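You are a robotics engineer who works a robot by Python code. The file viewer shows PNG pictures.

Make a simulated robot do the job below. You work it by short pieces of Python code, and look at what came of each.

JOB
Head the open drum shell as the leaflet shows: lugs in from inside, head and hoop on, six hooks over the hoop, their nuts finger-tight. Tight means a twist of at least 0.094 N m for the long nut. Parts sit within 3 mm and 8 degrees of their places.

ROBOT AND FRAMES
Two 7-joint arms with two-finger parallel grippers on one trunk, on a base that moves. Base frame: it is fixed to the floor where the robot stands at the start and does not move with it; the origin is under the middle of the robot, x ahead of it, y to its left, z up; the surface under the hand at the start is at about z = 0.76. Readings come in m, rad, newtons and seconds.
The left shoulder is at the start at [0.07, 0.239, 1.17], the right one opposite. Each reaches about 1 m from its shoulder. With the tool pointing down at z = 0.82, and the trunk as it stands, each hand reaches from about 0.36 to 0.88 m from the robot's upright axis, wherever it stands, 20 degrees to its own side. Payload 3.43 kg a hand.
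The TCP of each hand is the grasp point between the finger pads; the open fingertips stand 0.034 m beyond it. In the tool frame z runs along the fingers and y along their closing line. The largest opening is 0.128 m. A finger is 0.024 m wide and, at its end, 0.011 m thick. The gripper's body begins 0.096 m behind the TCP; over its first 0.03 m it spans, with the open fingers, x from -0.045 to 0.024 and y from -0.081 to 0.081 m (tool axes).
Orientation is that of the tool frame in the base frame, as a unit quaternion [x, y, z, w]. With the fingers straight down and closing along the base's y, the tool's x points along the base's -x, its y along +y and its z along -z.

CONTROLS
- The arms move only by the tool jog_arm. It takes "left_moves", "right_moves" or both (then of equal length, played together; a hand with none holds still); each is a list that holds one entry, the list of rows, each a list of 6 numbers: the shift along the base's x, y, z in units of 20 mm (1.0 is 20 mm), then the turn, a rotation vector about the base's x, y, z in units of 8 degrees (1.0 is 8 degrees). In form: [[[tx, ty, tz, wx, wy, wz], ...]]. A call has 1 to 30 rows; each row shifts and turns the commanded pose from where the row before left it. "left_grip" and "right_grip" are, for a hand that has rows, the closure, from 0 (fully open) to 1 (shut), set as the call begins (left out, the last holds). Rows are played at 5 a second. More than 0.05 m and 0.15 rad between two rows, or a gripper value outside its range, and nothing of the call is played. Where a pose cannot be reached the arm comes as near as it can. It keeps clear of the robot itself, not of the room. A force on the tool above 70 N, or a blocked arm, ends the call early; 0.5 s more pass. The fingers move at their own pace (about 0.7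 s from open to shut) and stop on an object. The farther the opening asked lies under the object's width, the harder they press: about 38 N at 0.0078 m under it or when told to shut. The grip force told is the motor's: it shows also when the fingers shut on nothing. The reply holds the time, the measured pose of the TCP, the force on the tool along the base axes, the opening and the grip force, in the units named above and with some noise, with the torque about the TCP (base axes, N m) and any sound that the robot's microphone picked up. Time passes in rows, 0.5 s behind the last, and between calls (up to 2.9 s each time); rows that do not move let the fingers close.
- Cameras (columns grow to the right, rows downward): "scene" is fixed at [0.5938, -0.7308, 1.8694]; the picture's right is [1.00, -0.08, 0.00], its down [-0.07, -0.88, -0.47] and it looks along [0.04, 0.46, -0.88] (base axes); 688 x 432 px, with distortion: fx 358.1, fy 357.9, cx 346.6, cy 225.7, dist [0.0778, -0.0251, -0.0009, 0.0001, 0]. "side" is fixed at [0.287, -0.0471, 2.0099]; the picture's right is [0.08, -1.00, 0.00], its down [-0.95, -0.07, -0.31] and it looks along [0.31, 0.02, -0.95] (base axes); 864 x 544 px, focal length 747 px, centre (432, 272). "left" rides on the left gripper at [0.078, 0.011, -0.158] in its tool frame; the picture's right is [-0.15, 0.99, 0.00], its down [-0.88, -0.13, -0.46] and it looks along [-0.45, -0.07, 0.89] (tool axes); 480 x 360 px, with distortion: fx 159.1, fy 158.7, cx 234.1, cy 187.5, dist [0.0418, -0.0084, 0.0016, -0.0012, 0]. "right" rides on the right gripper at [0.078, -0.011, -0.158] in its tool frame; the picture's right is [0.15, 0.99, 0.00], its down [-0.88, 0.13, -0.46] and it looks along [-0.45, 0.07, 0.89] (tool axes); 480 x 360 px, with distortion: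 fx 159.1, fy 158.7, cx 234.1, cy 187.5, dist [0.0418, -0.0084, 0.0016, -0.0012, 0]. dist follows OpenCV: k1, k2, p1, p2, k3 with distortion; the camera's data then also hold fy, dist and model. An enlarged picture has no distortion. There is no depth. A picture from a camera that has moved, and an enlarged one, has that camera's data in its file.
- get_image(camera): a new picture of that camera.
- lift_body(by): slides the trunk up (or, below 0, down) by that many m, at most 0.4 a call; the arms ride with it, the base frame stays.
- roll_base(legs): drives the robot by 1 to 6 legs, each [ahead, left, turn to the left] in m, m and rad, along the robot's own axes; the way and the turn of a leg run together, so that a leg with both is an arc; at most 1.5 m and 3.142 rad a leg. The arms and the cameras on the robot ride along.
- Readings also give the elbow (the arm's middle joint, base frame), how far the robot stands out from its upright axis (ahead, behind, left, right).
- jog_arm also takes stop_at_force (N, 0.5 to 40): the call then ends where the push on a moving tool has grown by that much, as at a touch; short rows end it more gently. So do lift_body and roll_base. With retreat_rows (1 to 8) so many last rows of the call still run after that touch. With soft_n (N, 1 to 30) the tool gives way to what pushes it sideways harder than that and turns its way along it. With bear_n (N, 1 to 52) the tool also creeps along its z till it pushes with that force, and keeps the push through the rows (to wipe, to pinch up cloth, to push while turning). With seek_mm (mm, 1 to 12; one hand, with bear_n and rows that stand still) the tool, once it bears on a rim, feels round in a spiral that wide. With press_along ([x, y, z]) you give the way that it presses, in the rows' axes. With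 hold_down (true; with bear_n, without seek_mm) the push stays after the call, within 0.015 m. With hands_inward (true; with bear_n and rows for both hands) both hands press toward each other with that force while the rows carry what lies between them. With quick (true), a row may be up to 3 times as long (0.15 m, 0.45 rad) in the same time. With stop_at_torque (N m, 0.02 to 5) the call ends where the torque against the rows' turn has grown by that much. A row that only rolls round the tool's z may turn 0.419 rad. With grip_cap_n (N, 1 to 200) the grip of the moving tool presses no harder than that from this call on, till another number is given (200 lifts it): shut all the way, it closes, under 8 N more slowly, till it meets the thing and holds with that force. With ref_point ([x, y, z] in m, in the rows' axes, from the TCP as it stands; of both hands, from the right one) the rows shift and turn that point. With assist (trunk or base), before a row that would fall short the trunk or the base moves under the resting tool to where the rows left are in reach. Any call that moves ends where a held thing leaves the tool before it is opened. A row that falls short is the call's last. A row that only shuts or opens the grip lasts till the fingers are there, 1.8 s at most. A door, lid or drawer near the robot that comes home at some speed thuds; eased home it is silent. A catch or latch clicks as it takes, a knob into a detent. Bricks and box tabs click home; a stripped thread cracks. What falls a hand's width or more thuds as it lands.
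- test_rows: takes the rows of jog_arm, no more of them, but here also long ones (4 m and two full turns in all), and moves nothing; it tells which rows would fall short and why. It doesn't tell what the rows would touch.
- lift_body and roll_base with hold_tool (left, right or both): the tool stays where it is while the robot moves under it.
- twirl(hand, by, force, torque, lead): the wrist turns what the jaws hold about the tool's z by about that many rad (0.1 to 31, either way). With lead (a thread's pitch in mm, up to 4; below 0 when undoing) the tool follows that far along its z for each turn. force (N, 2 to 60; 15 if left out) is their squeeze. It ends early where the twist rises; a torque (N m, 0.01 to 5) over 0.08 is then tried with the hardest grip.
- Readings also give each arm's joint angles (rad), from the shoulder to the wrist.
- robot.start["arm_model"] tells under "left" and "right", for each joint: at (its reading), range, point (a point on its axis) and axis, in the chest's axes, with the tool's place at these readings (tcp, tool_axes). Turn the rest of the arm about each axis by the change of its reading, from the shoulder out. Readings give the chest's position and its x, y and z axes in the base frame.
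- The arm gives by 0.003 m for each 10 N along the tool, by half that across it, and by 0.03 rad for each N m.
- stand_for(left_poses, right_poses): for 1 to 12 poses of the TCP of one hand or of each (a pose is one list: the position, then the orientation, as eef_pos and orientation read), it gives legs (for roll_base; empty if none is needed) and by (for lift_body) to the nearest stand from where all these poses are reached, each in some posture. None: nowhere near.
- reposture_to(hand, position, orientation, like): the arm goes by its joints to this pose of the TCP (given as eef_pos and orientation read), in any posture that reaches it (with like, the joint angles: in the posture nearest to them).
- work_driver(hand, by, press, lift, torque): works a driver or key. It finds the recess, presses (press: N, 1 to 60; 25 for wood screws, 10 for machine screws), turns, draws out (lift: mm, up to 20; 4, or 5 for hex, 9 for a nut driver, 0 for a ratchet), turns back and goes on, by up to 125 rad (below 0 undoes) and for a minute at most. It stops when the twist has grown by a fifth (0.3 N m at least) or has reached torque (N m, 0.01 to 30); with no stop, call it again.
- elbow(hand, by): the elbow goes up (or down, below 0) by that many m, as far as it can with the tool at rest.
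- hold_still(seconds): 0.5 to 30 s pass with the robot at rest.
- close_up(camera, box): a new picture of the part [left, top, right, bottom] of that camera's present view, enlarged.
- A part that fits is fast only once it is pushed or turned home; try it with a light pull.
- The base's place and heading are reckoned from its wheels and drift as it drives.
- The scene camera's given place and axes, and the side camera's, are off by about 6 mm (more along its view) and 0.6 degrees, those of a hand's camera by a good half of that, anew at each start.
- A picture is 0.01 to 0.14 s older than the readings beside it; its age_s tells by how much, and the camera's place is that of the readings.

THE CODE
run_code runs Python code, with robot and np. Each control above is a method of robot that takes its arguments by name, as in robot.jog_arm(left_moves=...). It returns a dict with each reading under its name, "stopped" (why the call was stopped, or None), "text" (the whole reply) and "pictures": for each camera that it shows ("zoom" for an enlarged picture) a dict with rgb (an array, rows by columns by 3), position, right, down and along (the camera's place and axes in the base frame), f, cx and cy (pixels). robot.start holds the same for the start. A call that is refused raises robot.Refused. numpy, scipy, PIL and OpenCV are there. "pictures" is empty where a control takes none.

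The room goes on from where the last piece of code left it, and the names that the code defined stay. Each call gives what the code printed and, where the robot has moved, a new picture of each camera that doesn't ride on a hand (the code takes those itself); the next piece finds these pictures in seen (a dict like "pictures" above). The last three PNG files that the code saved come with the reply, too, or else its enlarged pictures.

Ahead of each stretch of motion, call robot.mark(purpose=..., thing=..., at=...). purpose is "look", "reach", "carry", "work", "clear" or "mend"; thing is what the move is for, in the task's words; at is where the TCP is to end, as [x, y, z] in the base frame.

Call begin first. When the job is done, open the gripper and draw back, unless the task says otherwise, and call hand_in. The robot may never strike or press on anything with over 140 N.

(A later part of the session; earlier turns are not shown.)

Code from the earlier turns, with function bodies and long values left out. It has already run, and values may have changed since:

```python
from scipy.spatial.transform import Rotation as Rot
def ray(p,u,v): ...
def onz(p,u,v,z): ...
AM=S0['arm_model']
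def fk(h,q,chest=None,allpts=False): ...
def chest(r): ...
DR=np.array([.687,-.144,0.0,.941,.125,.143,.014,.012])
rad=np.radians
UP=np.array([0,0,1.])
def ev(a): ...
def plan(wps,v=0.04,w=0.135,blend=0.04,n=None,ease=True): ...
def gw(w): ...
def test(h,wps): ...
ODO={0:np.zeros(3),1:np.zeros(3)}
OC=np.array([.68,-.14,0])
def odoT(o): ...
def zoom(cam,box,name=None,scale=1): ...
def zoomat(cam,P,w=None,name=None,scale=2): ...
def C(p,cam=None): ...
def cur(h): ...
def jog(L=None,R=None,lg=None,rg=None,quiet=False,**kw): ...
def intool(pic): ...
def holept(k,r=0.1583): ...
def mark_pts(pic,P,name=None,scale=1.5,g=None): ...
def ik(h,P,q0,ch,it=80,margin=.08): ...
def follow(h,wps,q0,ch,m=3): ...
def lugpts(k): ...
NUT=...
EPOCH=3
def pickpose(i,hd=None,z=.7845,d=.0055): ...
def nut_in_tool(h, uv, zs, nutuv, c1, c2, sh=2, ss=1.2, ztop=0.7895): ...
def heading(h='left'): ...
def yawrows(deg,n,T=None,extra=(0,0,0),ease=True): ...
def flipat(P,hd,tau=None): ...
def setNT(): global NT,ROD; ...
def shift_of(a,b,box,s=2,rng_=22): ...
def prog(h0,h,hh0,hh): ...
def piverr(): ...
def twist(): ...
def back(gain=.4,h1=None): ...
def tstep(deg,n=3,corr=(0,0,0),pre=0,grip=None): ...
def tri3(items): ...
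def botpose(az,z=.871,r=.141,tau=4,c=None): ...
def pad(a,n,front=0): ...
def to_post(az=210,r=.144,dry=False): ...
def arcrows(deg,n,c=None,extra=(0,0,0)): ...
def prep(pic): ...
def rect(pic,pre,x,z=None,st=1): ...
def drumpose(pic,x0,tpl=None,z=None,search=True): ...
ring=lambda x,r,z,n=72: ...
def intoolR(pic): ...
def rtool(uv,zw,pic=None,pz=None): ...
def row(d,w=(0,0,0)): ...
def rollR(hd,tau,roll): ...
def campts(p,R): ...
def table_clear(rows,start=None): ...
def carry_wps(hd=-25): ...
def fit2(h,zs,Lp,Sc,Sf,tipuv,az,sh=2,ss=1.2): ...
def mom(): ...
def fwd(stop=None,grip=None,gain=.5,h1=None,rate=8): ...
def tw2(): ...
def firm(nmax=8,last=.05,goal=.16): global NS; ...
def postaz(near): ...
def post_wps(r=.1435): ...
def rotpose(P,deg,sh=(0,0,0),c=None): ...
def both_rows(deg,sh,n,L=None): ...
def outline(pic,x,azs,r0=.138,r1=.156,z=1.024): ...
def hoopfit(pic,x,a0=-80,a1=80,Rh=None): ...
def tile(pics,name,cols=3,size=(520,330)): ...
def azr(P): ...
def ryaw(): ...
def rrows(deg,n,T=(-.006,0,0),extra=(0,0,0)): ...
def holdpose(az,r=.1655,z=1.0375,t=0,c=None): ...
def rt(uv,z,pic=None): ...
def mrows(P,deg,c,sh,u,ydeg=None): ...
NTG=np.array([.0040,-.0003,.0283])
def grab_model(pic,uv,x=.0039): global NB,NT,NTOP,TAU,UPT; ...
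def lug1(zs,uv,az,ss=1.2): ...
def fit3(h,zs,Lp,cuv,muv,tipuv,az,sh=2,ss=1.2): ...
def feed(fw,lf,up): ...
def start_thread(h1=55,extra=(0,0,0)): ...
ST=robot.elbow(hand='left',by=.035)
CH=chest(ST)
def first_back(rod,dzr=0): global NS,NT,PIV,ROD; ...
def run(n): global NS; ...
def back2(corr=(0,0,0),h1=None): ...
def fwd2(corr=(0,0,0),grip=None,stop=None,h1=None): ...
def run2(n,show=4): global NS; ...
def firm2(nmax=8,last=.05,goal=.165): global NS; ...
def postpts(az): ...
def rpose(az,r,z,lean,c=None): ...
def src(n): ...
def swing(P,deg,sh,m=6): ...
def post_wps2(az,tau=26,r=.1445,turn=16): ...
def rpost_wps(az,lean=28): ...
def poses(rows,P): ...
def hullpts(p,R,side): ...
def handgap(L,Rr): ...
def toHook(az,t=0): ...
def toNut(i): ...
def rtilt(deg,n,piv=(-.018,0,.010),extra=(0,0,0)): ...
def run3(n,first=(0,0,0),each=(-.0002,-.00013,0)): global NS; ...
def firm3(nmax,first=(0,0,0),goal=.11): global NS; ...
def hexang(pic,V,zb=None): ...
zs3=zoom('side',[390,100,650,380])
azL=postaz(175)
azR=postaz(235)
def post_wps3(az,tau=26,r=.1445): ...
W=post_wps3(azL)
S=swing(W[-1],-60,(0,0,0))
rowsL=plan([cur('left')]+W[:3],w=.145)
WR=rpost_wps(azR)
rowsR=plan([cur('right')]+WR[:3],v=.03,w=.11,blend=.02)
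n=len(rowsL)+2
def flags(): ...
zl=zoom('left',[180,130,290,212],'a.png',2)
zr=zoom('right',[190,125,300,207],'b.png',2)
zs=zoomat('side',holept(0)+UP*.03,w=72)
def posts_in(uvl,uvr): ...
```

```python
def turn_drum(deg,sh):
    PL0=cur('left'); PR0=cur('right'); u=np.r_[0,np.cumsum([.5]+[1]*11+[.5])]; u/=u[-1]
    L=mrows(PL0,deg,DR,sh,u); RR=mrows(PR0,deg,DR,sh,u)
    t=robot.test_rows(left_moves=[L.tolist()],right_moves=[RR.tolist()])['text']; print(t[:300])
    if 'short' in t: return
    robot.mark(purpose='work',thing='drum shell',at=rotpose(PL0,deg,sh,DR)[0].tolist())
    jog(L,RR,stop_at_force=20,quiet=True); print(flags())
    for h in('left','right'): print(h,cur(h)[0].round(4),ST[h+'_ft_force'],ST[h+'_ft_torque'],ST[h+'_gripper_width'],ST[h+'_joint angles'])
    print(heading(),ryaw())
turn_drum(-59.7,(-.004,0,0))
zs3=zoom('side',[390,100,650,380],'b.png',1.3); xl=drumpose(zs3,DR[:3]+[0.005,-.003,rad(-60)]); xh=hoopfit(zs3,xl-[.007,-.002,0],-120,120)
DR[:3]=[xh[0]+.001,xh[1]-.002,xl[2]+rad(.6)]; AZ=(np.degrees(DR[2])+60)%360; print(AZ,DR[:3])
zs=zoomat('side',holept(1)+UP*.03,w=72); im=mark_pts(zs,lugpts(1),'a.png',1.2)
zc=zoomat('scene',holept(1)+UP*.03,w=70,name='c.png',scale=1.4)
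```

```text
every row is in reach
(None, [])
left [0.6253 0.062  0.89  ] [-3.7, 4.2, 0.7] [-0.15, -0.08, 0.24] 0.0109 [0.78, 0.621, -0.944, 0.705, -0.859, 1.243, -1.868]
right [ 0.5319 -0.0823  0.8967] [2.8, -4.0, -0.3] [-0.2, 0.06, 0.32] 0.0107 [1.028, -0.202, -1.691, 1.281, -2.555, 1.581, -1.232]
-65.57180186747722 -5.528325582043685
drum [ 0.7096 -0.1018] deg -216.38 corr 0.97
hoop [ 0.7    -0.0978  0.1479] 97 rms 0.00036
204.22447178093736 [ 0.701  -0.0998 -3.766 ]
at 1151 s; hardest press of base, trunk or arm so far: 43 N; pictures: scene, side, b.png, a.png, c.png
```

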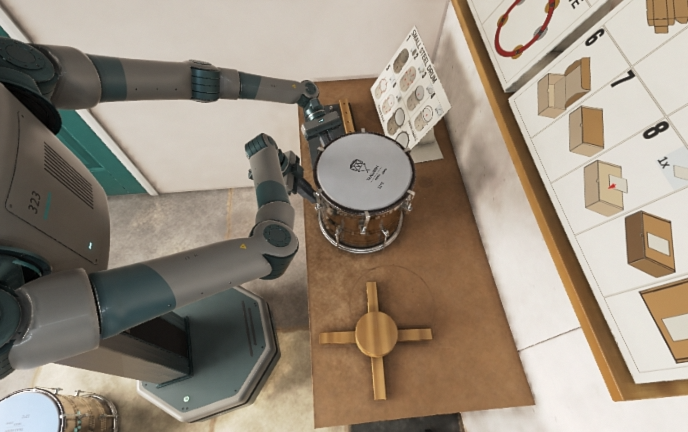

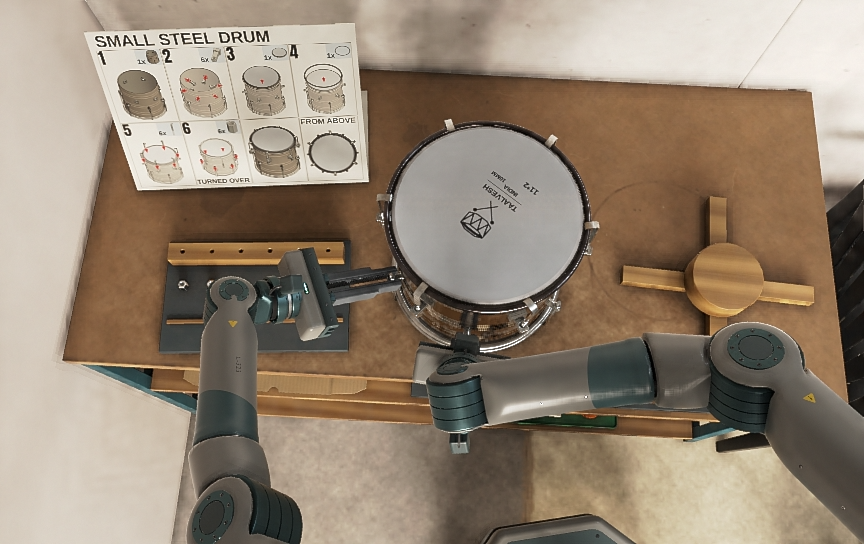

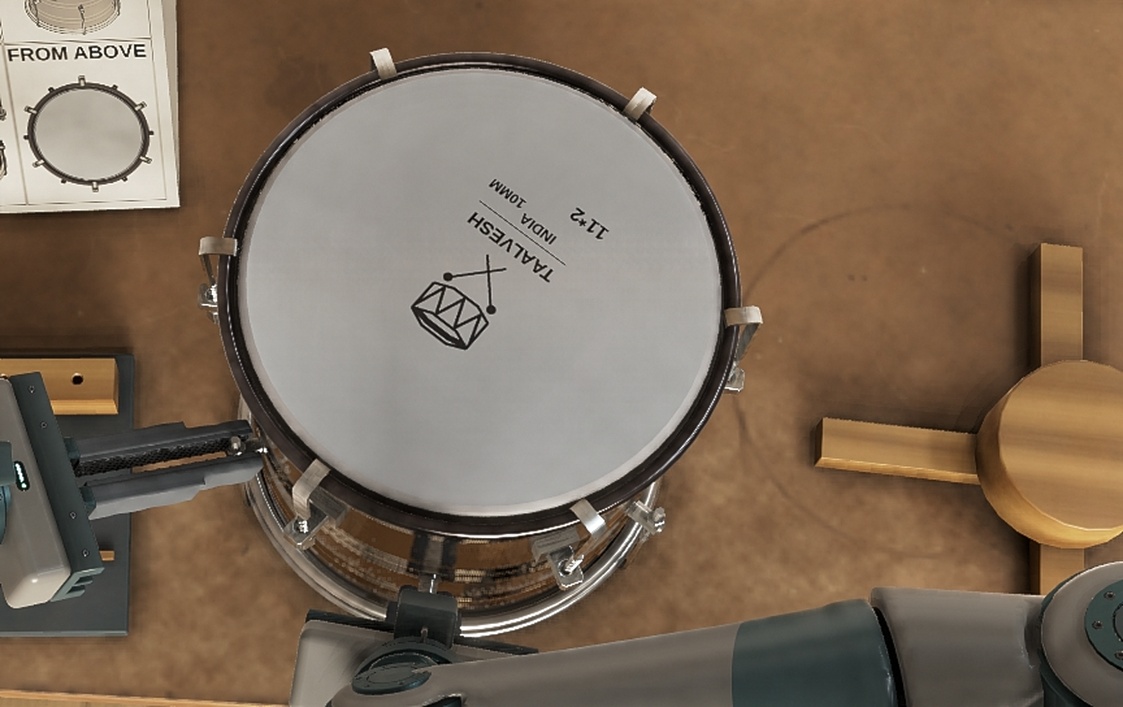

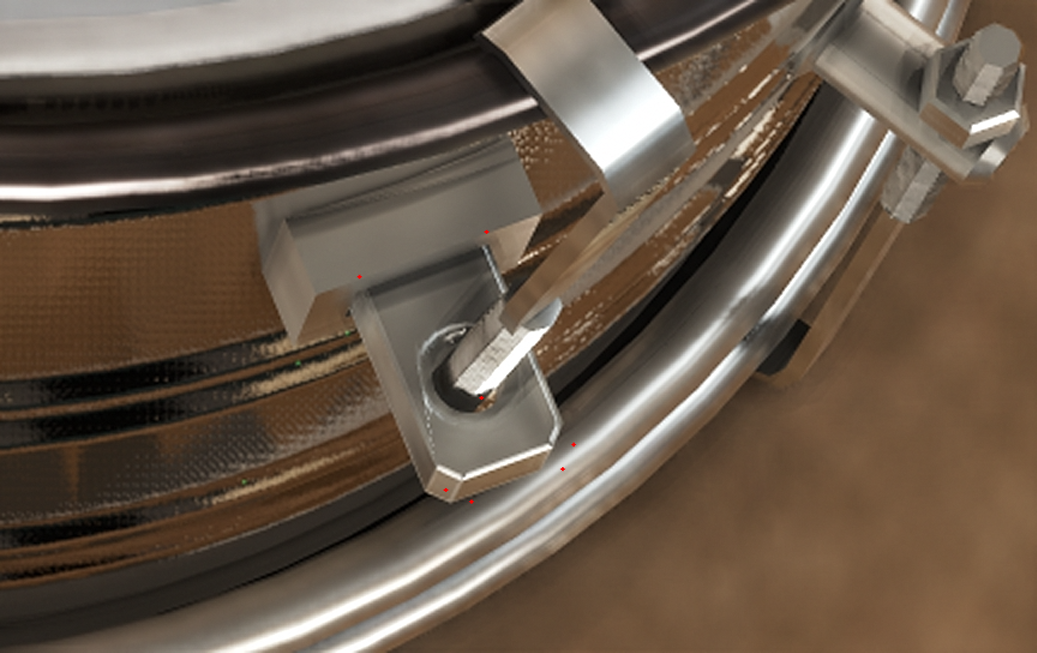

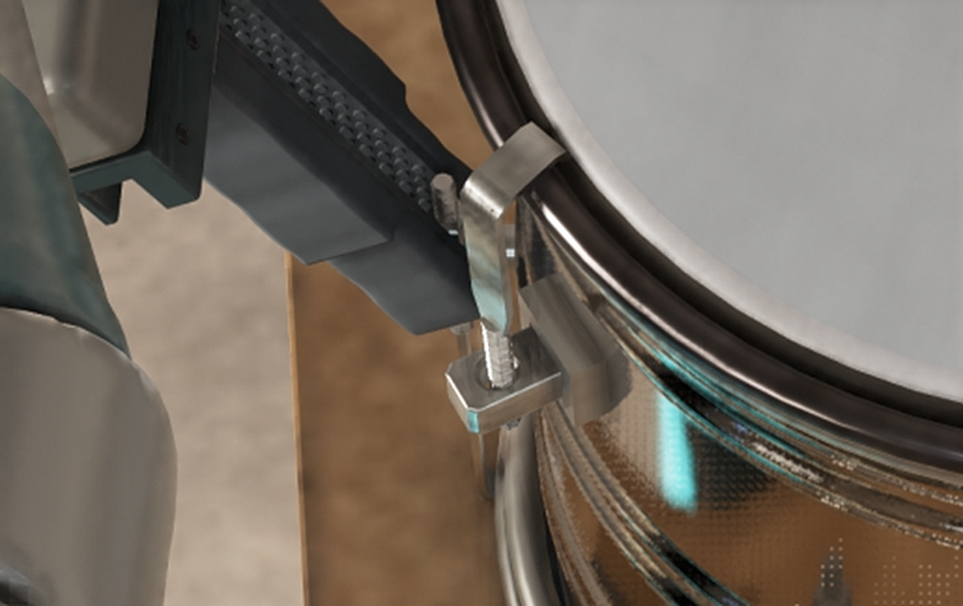

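```python
c=[onz(C(zs),u/1.2,v/1.2,1.030) for u,v in((481,35),(555,-20),(606,177),(683,118))]
H0=lug1(zs,(463,477),AZ); print('hole',H0.round(4),'r',np.hypot(*(H0-DR[:3])[:2]).round(4))
o=ev(rad(AZ)); t=np.cross(UP,o)
for q in c: print(((q-DR[:3])@o).round(4),((q-DR[:3])@t).round(4))
print('hole t',((H0-DR[:3])@t).round(4))
zn=zoomat('side',NUT[0],w=72,name='a.png',scale=1.2)
NUT[1]=np.array([0.6285,0.3515,0.7895])
WR=toHook(AZ,t=.001); WL=toNut(1)
print(test('right',WR)[:300])
AX=(H0+o*.003)*[1,1,0]; Hv=flipat(AX+UP*.9155,rad(-16)); p=WL[-1][0]
Wc=[(p+UP*.022,WL[-1][1]),(np.array([.53,p[1]*.62,.885]),rollR(20,8,-35)),(np.array([.475,p[1]*.15-.03,.905]),rollR(-5,-4,-115)),(Hv[0]-ev(rad(-16))*.04,Hv[1]),Hv,flipat(AX+UP*.9155,rad(15)),flipat(AX+UP*.9155,rad(46))]
w,o_=follow('left',WL+Wc,ST['left_joint angles'],CH)
for q,e,el in o_: print('  ',q.round(2),round(e,4),el.round(3))
print(test('left',WL+Wc)[:400]); print(AM['left']['range'])
```

```text
hole [ 0.5591 -0.1638  0.9457] r 0.1556
0.141 -0.004
0.1384 0.0047
0.1579 0.002
0.155 0.011
hole t 0.0001
every row is in reach
   [ 0.8   0.65 -0.94  0.67 -0.85  1.31 -1.88] 0.0002 [0.243 0.161 1.154]
   [ 0.3   0.87 -0.62  1.21 -0.61  0.3  -1.67] 0.0 [0.073 0.201 1.119]
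   [ 0.28  0.39  0.    1.01 -0.93 -0.18 -1.79] 0.0002 [0.136 0.058 1.017]
   [ 0.4   0.16  0.57  0.8  -1.29  0.17 -2.  ] 0.0003 [ 0.201 -0.007  1.012]
   [ 0.31  0.31  0.16  0.92 -1.23 -0.07 -1.64] 0.0001 [0.156 0.034 1.011]
   [-0.08  0.37  0.06  1.51 -0.75 -0.05 -1.41] 0.0002 [-0.002  0.019  0.987]
   [-0.28  0.41 -0.15  1.66 -0.06  0.34 -0.73] 0.0002 [-0.078  0.014  1.   ]
   [-0.11  0.38 -0.58  1.49  0.32  0.66 -0.05] 0.0002 [-0.016  0.     0.983]
   [-0.04  0.33 -0.59  1.42  0.31  0.64 -0.04] 0.0002 [ 0.019 -0.011  0.976]
   [-0.19 -0.13 -0.26  1.39  0.33  0.68 -0.5 ] 0.0001 [ 0.002 -0.205  0.966]
   [-0.02 -0.32 -0.31  1.07  0.74  1.21 -1.01] 0.0 [ 0.09  -0.269  0.985]
left hand would fall short: row 11 (row 11: the arm would meet the robot's body; short by 0.003 m and 0.122 rad; another posture of the arm reaches the last pose; with assist the robot looks for a place from which the rows are in reach)
[[-1.15192, 2.96706], [-0.40143, 2.56563], [-2.56563, 2.56563], [0.03491, 2.51327], [-2.86234, 2.86234], [-2.00713, 2.00713], [-3.00197, 3.00197]]
at 1151 s; hardest press of base, trunk or arm so far: 43 N; pictures: scene, side, a.png
```

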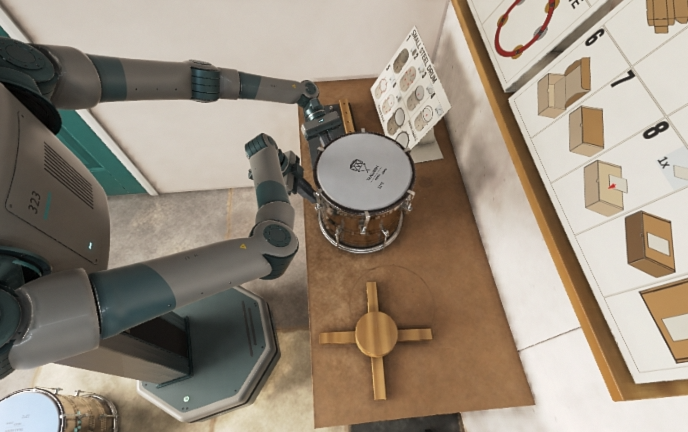

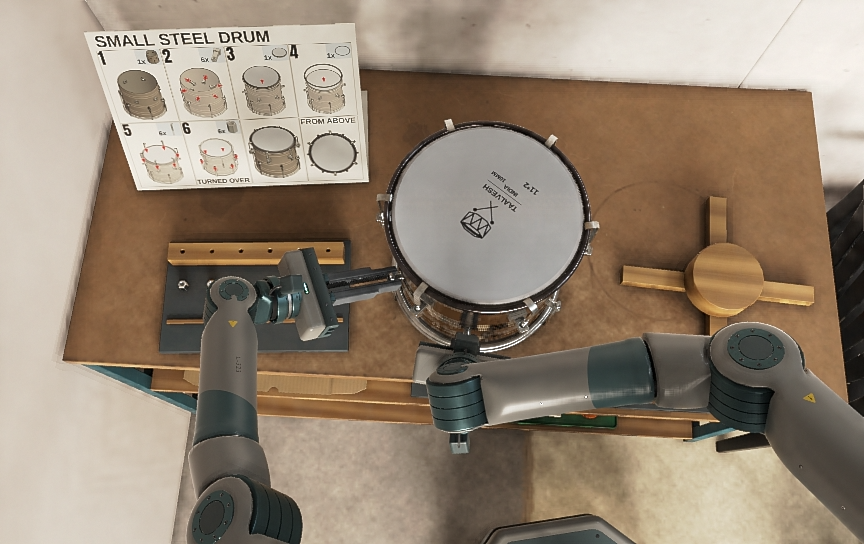

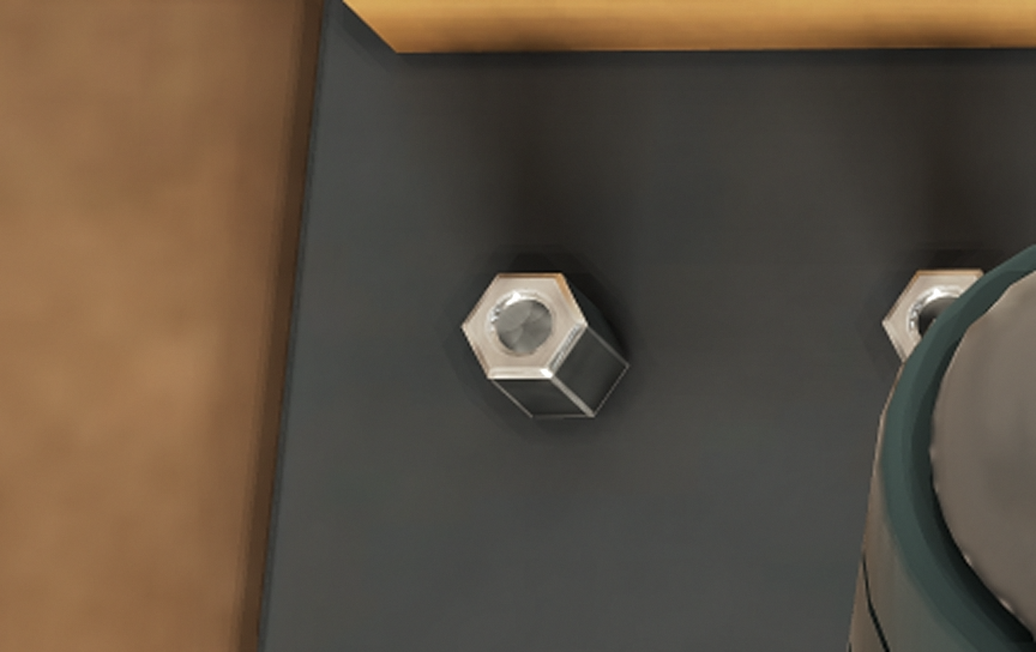

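```python
for u,v,i in((525,326,0),(947,322,1)): NUT[i]=onz(C(zn),u/1.2,v/1.2,.7895)
print(NUT[:2]); WL=toNut(1)
qb,e,_=ik('left',(WL[0][0],WL[0][1]),ST['left_joint angles'],CH); print(qb.round(2),e)
P=pickpose(1); PH=(P[0]+UP*.075,P[1])
qh,e,el=ik('left',PH,[0.68,0.77,-1.43,1.11,-0.7,-0.84,-0.86],CH); print(qh.round(2),e,el.round(3))
for s in np.linspace(0,1,11):
    p,R,pts,_=fk('left',qb+(qh-qb)*s,CH,True); B=hullpts(p,R,'left'); tip=p+R[:,2]*.034
    print(round(s,1),tip.round(3),'min z',B[:,2].min().round(3),'r drum',np.hypot(B[:,0]-DR[0],B[:,1]-DR[1]).min().round(3),'max x',B[:,0].max().round(3),'wrist',pts[5].round(3))
w,o_=follow('left',[WL[-1]]+Wc,qh,CH)
for q,e,el in o_: print('  ',q.round(2),round(e,4),el.round(3))
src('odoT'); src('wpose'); print(ODO[EPOCH],OC)
```

```text
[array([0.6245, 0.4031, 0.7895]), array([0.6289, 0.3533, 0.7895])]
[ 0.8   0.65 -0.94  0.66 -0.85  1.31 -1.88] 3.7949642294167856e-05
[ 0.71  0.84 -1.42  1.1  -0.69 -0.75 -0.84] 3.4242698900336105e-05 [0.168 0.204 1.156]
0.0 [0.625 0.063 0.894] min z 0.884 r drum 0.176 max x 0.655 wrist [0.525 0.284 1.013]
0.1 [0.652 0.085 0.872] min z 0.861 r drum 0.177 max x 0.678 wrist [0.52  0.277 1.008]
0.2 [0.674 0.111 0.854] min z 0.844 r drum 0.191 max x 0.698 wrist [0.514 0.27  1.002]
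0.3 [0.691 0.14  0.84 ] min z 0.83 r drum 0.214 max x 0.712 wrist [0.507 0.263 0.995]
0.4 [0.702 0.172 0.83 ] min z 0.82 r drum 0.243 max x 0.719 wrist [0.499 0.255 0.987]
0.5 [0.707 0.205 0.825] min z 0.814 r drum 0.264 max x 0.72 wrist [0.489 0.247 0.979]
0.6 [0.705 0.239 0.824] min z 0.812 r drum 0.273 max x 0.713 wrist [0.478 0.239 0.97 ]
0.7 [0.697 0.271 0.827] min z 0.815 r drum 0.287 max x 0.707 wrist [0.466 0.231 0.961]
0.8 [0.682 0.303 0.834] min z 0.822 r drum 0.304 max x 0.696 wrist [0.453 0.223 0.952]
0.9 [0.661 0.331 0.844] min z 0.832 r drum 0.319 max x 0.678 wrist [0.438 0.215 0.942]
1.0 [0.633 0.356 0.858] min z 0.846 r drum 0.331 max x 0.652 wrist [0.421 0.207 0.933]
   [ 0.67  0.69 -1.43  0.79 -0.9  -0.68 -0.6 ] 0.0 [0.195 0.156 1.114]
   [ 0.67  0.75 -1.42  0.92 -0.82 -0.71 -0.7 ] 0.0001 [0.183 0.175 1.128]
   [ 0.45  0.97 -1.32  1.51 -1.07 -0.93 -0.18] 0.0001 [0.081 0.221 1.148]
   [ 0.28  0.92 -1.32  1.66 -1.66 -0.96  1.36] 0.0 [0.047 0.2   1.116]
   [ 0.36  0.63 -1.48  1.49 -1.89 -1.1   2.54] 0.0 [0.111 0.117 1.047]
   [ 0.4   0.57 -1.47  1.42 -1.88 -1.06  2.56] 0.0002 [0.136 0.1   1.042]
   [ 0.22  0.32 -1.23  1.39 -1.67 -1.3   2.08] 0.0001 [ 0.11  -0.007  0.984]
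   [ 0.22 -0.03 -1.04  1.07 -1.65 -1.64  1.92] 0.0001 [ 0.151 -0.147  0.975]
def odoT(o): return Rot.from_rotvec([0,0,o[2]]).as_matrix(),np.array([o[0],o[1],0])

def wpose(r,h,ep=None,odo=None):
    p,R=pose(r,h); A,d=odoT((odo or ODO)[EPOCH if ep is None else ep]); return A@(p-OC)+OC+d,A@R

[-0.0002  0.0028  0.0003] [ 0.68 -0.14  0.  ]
at 1151 s; hardest press of base, trunk or arm so far: 43 N; pictures: none, as the robot has not moved
```

```python
def tobase(P):
    A,d=odoT(ODO[EPOCH]); return A.T@(P[0]-OC-d)+OC,A.T@P[1]
p,R=cur('left'); B0=(p-R[:,2]*.055+UP*.008,R); PH=(P[0]+UP*.105,P[1])
qb,e,_=ik('left',B0,ST['left_joint angles'],CH); qh,e2,el=ik('left',PH,[0.68,0.77,-1.43,1.11,-0.7,-0.84,-0.86],CH)
mz=min(hullpts(*fk('left',qb+(qh-qb)*s,CH),'left')[:,2].min() for s in np.linspace(0,1,11)); print(e,e2,mz)
WR=toHook(AZ,t=.002); rowsR=plan([cur('right')]+WR,v=.025,w=.10,blend=.02); n=len(rowsR)+1
rowsL=plan([cur('left'),B0],n=5); t=test('left',[B0]); print(t[:200])
assert 'short' not in t and mz>.835
robot.mark(purpose='reach',thing='hook and nut',at=WL[-1][0].tolist())
jog(pad(rowsL,n,1),pad(rowsR,n,1),lg=gw(.026),rg=gw(.034),quiet=True); print(flags())
pb,Rb=tobase(PH)
ST=robot.reposture_to(hand='left',position=pb.tolist(),orientation=Rot.from_matrix(Rb).as_quat().tolist(),like=qh.tolist()); CH=chest(ST); print(flags(),ST['left_joint angles'],(cur('left')[0]-PH[0]).round(4))
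if not ST['stopped'] and np.linalg.norm(cur('left')[0]-PH[0])<.008:
    jog(plan([cur('left'),WL[-1]],v=.025),quiet=True); print(flags())
for h,T in(('left',WL[-1]),('right',WR[-1])): p,R=cur(h); print(h,(p-T[0]).round(4),np.degrees(Rot.from_matrix(R@T[1].T).as_rotvec()).round(1),ST[h+'_ft_force'],ST[h+'_joint angles'])
zr=zoom('right',[190,140,290,215],'a.png',2); zl=zoom('left',[205,150,265,195],'b.png',2); zs=zoomat('side',NUT[1],w=72,name='c.png',scale=1.2)
```

```text
0.0001024027795152575 8.70406951826777e-05 0.8458840041489247
every row is in reach
(None, [])
(None, []) [0.695, 0.906, -1.351, 1.244, -0.628, -0.778, -0.967] [-0.0006 -0.0007 -0.0006]
(None, [])
left [ 0.0018  0.0001 -0.0004] [0.  0.2 0.1] [0.4, 0.5, 0.3] [0.642, 0.691, -1.374, 0.822, -0.902, -0.688, -0.646]
right [-0.0004  0.0013  0.0003] [ 0.2  0.  -0.7] [0.0, -0.1, -0.4] [1.271, 0.08, -1.471, 1.538, -1.876, 1.627, -1.895]
at 1163 s; hardest press of base, trunk or arm so far: 43 N; pictures: scene, side, a.png, b.png, c.png
```

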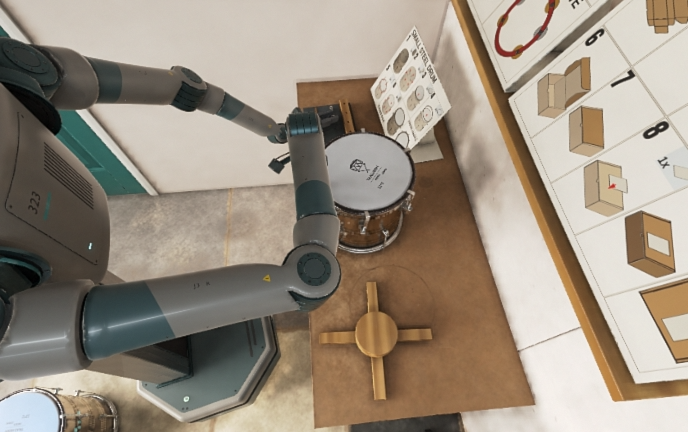

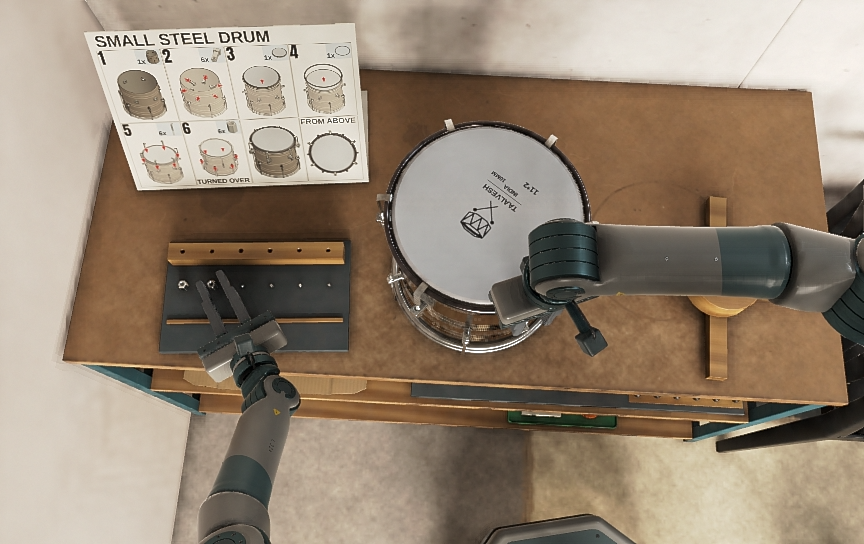

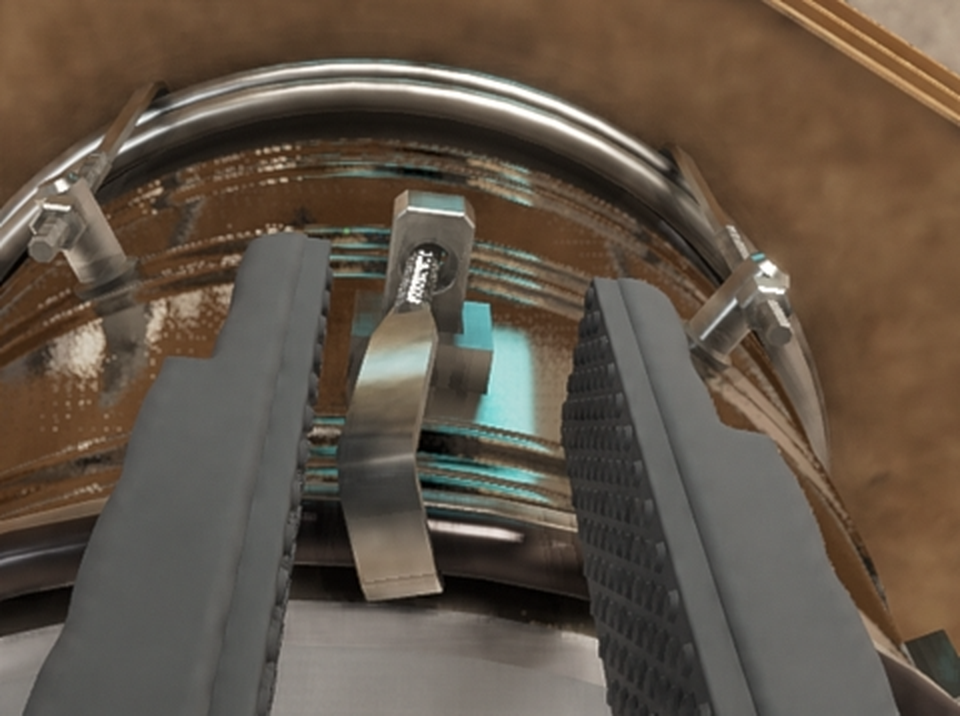

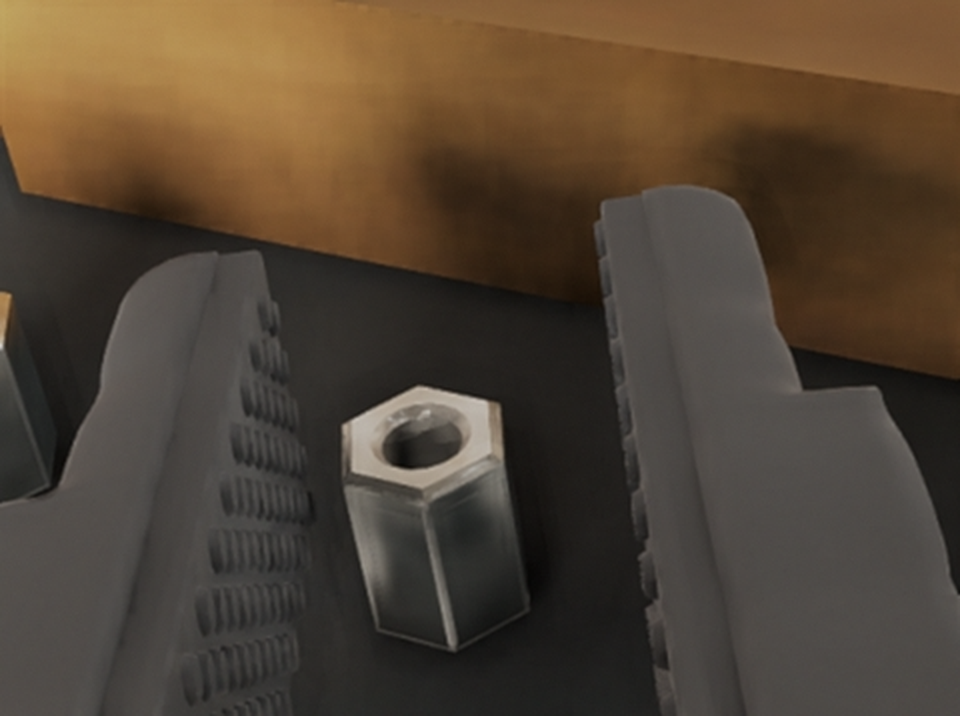

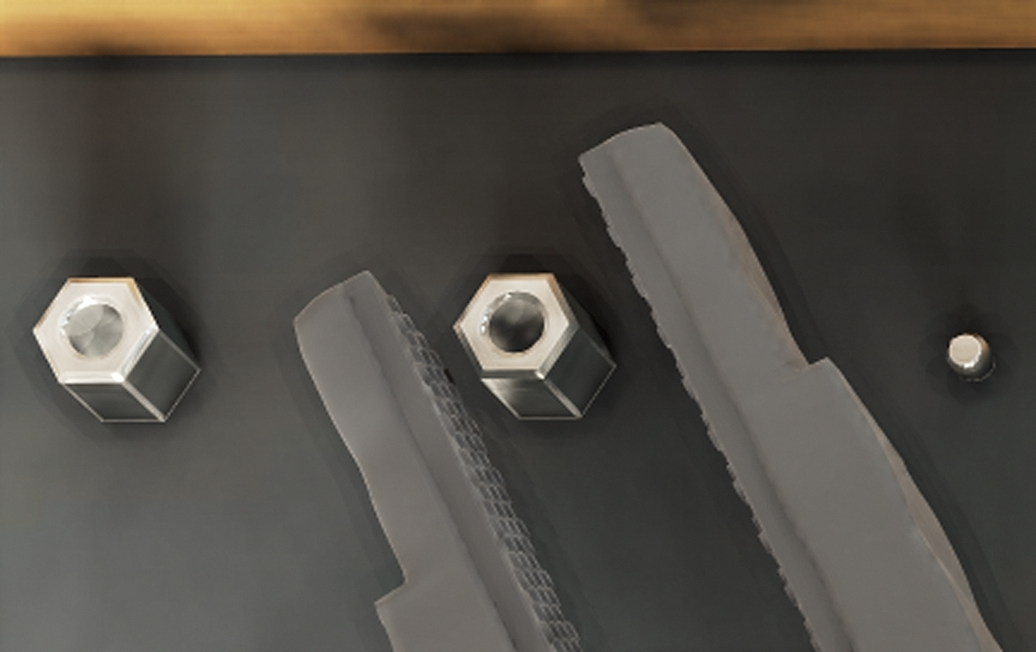

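```python
x,N,T=nut_in_tool(zl,(422,437),zs,(516,323),(368,271),(580,157))
hr=rt((431,268),.9457,zr); print(hr)
dl=cur('left')[1]@(T-NTG+[0,-.0012,-.0005]); dr=cur('right')[1]@np.array([-.0008,hr[1]/1000,0.0005]); print(dl.round(4))
robot.mark(purpose='reach',thing='hook and nut',at=(cur('left')[0]+dl).tolist())
jog([row(dl*.55),row(dl*.45)],[row(dr*.55),row(dr*.45)],quiet=True); print(ST['left_ft_force'],ST['right_ft_force'])
zl=zoom('left',[205,150,265,195]); zr=zoom('right',[190,140,290,215]); tile([zl,zr],'c.png',2,(640,480))
if np.linalg.norm(ST['left_ft_force'])<2.5:
    jog(np.zeros((3,6)),np.zeros((3,6)),lg=gw(.0075),rg=1,quiet=True)
for h in('left','right'): print(h,cur(h)[0].round(4),ST.get(h+'_mean force'),ST[h+'_ft_torque'],ST[h+'_gripper_width'],ST[h+'_gripper_force'])
zr=zoom('right',[190,140,290,215],'a.png',2); zl=zoom('left',[205,150,265,195],'b.png',2)
```

```text
tcp err [ 0.0005 -0.002  -0.0002] res mm [ 0.14 -0.05 -0.51  0.27 -0.31  0.03] nut top in tool [-0.0043 -0.0028  0.0295] low corner z 0.7811 tilt 16.17 roll -0.12
[-11.2  -0.9  92.1]
[-0.0035  0.0021 -0.0081]
[0.6, -0.5, 1.3] [0.8, -0.5, 0.2]
left [0.6035 0.3404 0.7936] [0.33, -0.15, 0.57] [0.02, -0.03, -0.01] 0.0125 20.5
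right [ 0.5495 -0.1659  1.0373] [-0.01, -0.44, 0.33] [-0.06, 0.05, 0.0] 0.0092 37.8
at 1165 s; hardest press of base, trunk or arm so far: 43 N; pictures: scene, side, c.png, a.png, b.png
```

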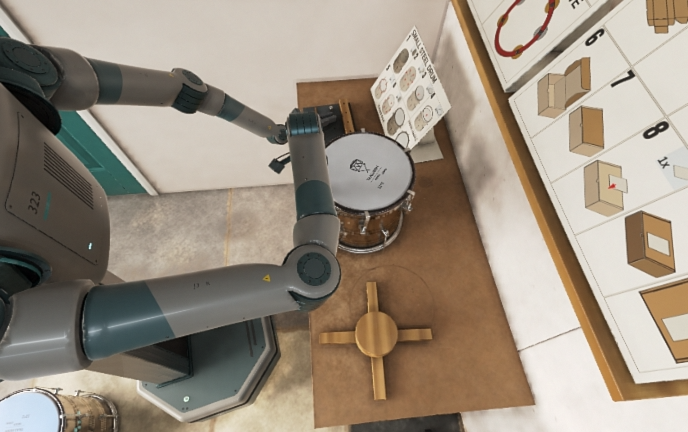

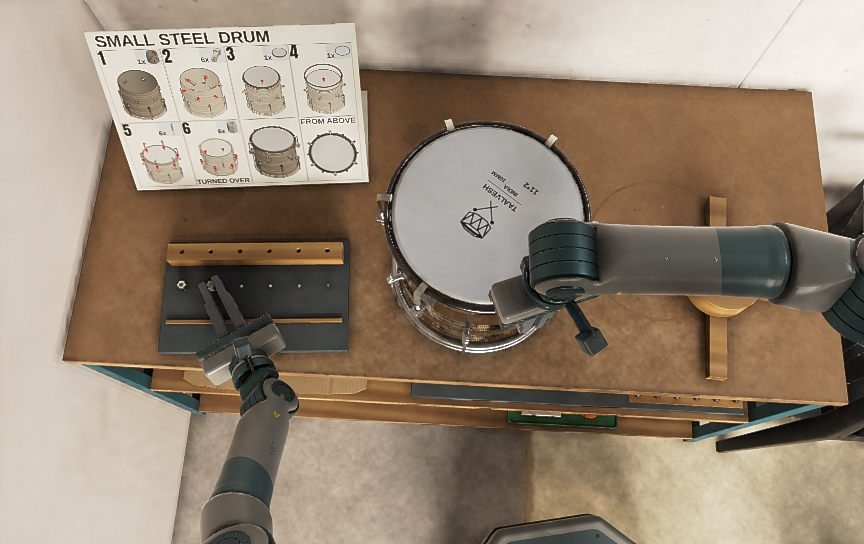

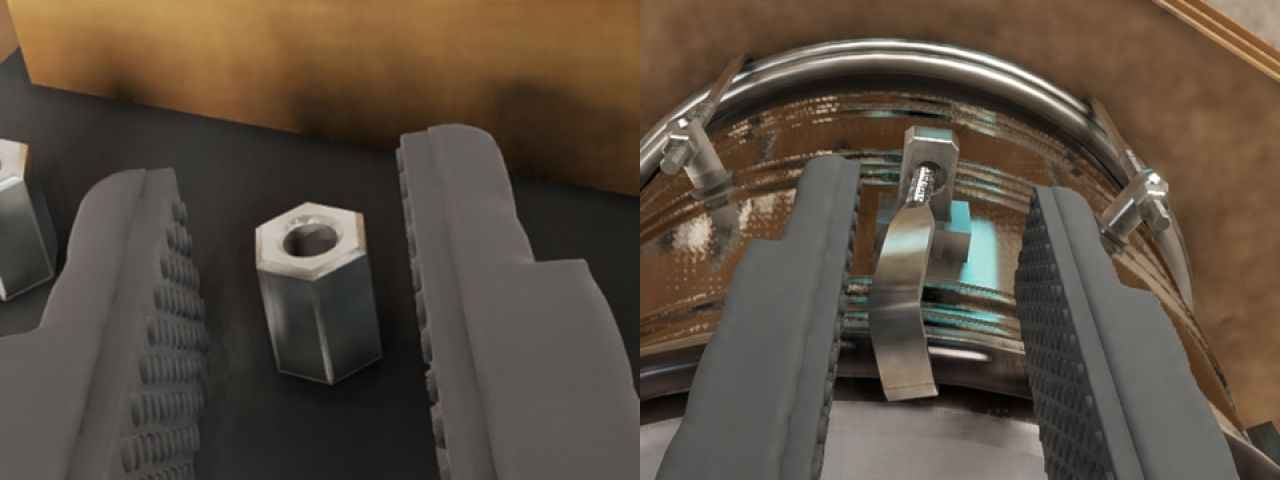

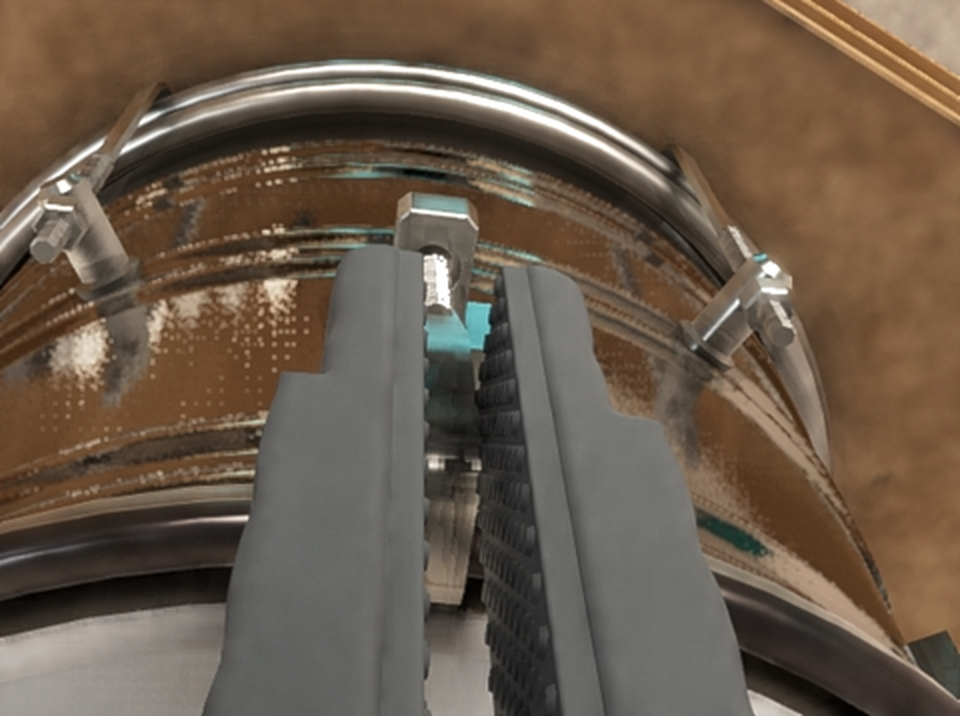

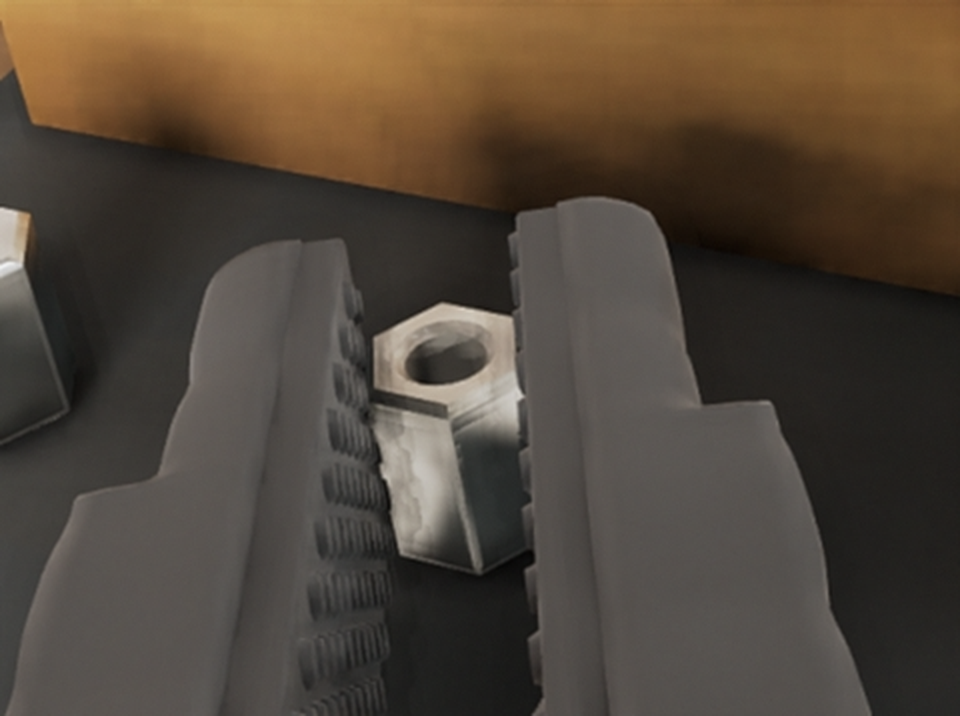

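```python
grab_model(zl,(446,352),x=.0031)
AX=(H0+ev(rad(AZ))*.0036)*[1,1,0]
Wc=carry_wps(-16.5); rowsL=plan([cur('left')]+Wc,v=.035,w=.145,blend=.03); print(len(rowsL),table_clear(rowsL).min())
rowsR=pad(rtilt(4,5,extra=(0,0,-.001)),len(rowsL),1)
print(handgap(rowsL,rowsR).min()); t=test('left',Wc+[flipat(AX+UP*.935,rad(15)),flipat(AX+UP*.935,rad(47))]); print(t[:300])
if 'short' not in t:
    robot.mark(purpose='carry',thing='nut',at=Wc[-1][0].tolist())
    jog(rowsL,rowsR,quiet=True)
print(flags())
for h in('left','right'): print(h,cur(h)[0].round(4),ST[h+'_ft_force'],ST[h+'_ft_torque'],ST[h+'_gripper_width'],ST[h+'_joint angles'])
print(heading(),(cur('left')[0]-Wc[-1][0]).round(4))
zr=zoom('right',[190,140,290,215],'a.png',2); zl=zoom('left',[205,160,265,205],'b.png',2); zs=zoomat('side',AX+UP*.95,w=72,name='c.png',scale=1.2)
```

```text
NB [-0.0142  0.      0.033 ] tau 16.2
27 0.012
0.089
every row is in reach
(None, [])
left [ 0.5301 -0.1585  0.8949] [-1.0, 0.9, -0.7] [-0.01, -0.01, 0.0] 0.0125 [0.386, 0.572, -1.442, 1.435, -1.895, -1.042, 2.553]
right [ 0.5491 -0.1648  1.0381] [-0.5, -0.1, 3.6] [0.03, -0.06, -0.03] 0.0092 [1.272, 0.061, -1.459, 1.473, -1.822, 1.648, -1.939]
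-16.368388846286763 [ 0.0009 -0.0011  0.0022]
at 1172 s; hardest press of base, trunk or arm so far: 43 N; pictures: scene, side, a.png, b.png, c.png
```

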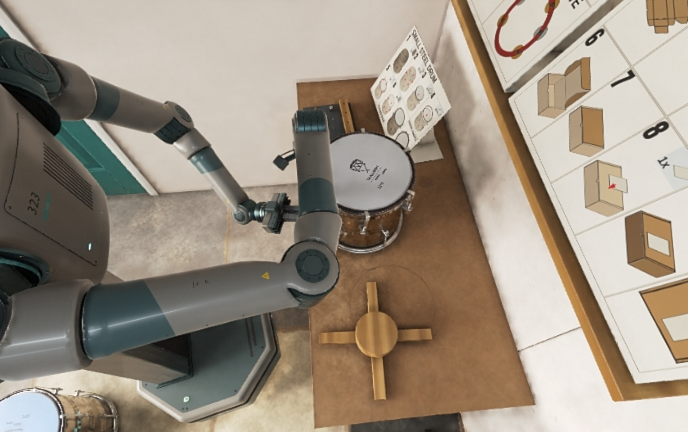

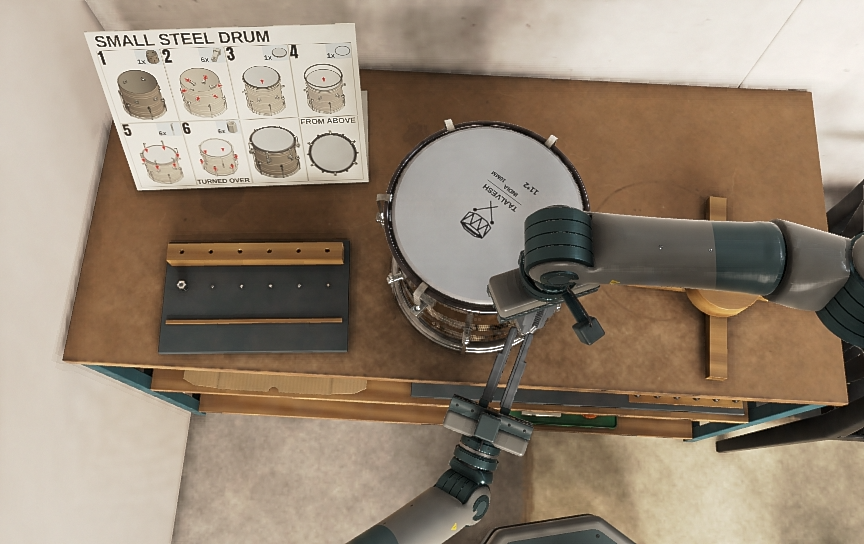

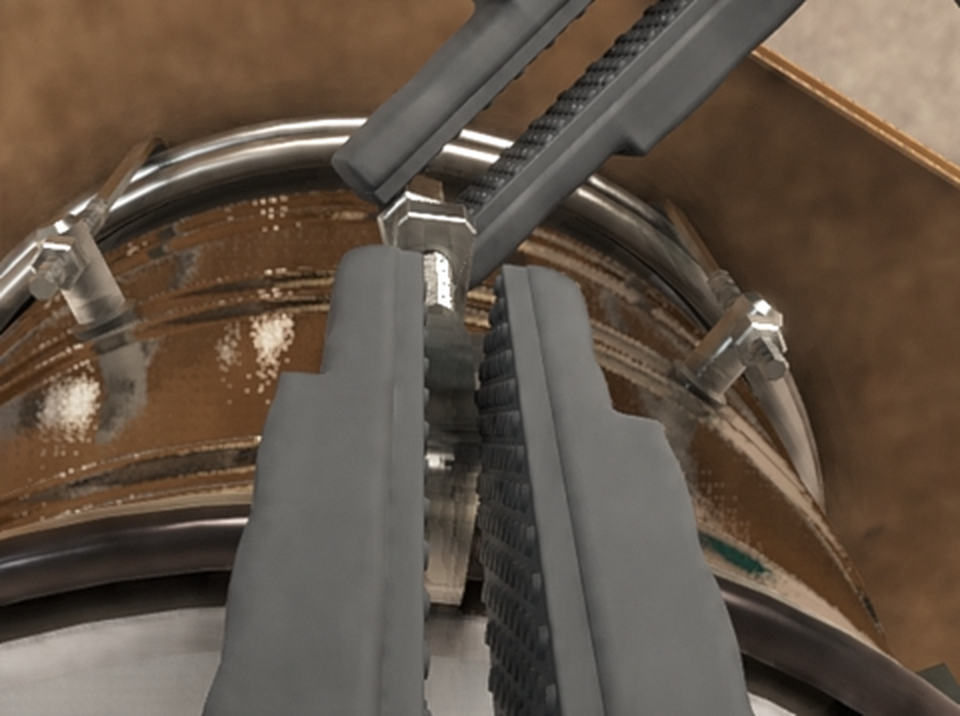

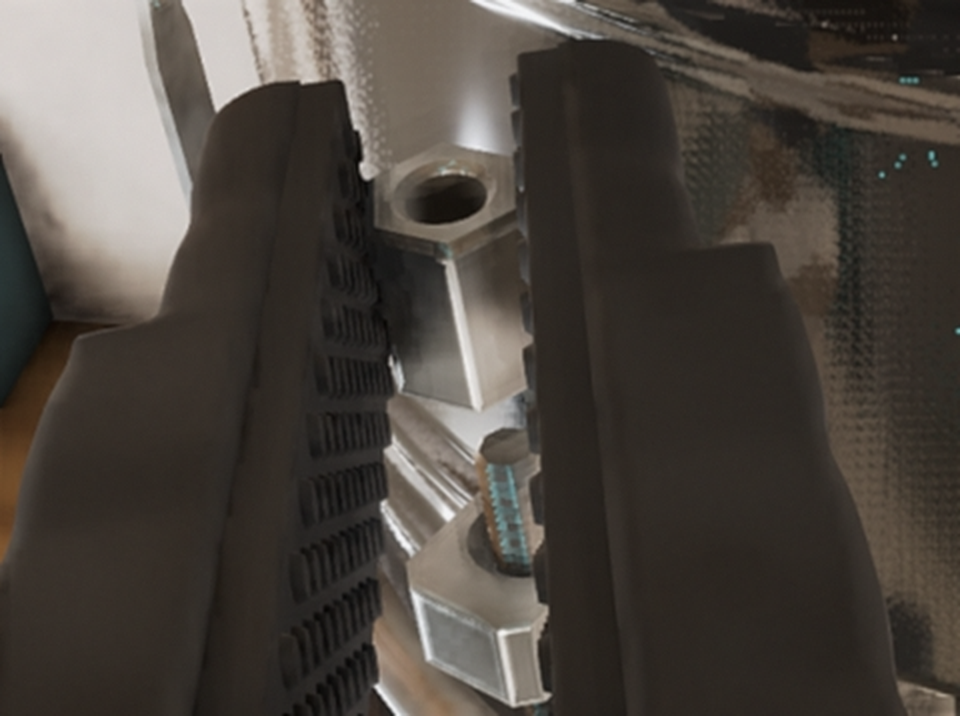

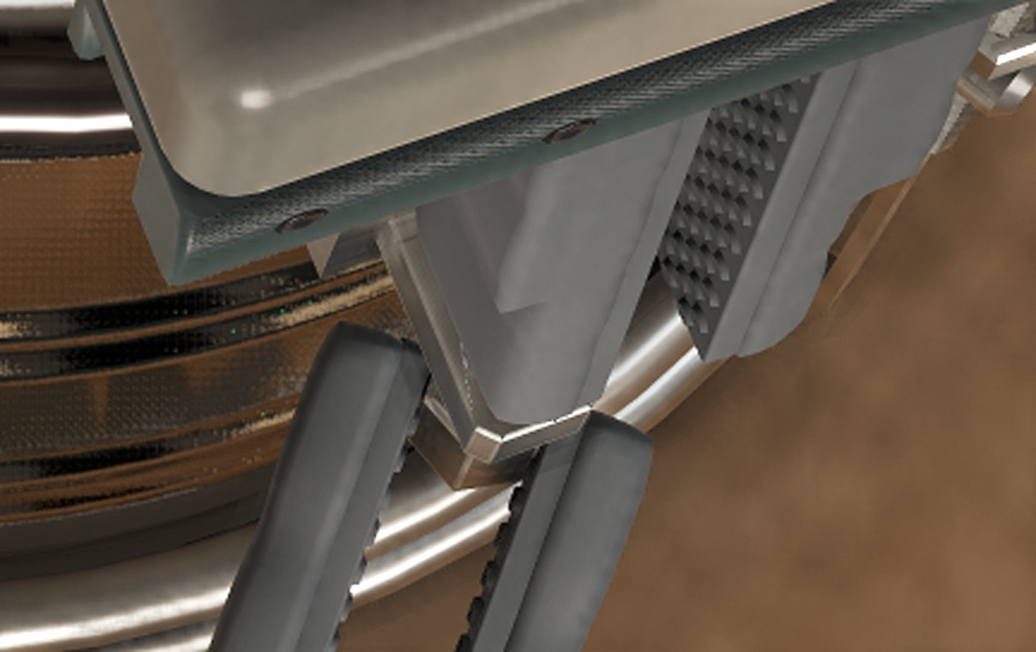

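```python
x,H,D=fit3(zl,zs,[(1,1,(413,594)),(-1,1,(500,631)),(1,0,(425,655)),(-1,0,(512,704))],(503,438),(487,393),(508,446),AZ)
a=ev(rad(heading())); fw,lf,up=D@a*1e3,D@np.cross(UP,a)*1e3,D[2]*1e3; print(fw,lf,up)
if abs(fw)<3 and abs(lf)<3.5:
    feed(fw,lf,up)
    zl=zoom('left',[205,160,265,205],'b.png',2); zs=zoomat('side',AX+UP*.95,w=72,name='c.png',scale=1.2)
    print(robot.test_rows(left_moves=[yawrows(47-heading(),13).tolist()])['text'][:300])
```

```text
hole [ 0.5561 -0.1652  0.9457] tcp err [-0.0001 -0.0003 -0.0019] res [-0.88 -0.66 -0.6  -0.01 -0.38  0.84 -0.34  0.34  1.18  0.61] 
rod tip [ 0.5564 -0.1642  0.9245] at z .923 [ 0.5549 -0.1637  0.923 ] mouth [ 0.5568 -0.1667  0.9157]
  fwd -1.0 left 2.3 up 8.8
  fwd -2.7 left 2.4 up 7.3
-1.8443988856853701 2.31651644804677 8.05773299324275
moved [-0.0028  0.0025  0.0174] mouth [ 0.5541 -0.1639  0.9349] FL [-0.5, -1.2, 0.2] [ 0.024  0.127 -0.014] FR [-0.7, 0.7, 1.9] stopped in row 11 (left hand): the force on the tool changed by as much as was asked; the commanded pose now lies on the row's line, as far along as the tool got
every row is in reach
at 1175 s; hardest press of base, trunk or arm so far: 43 N; pictures: scene, side, b.png, c.png
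```

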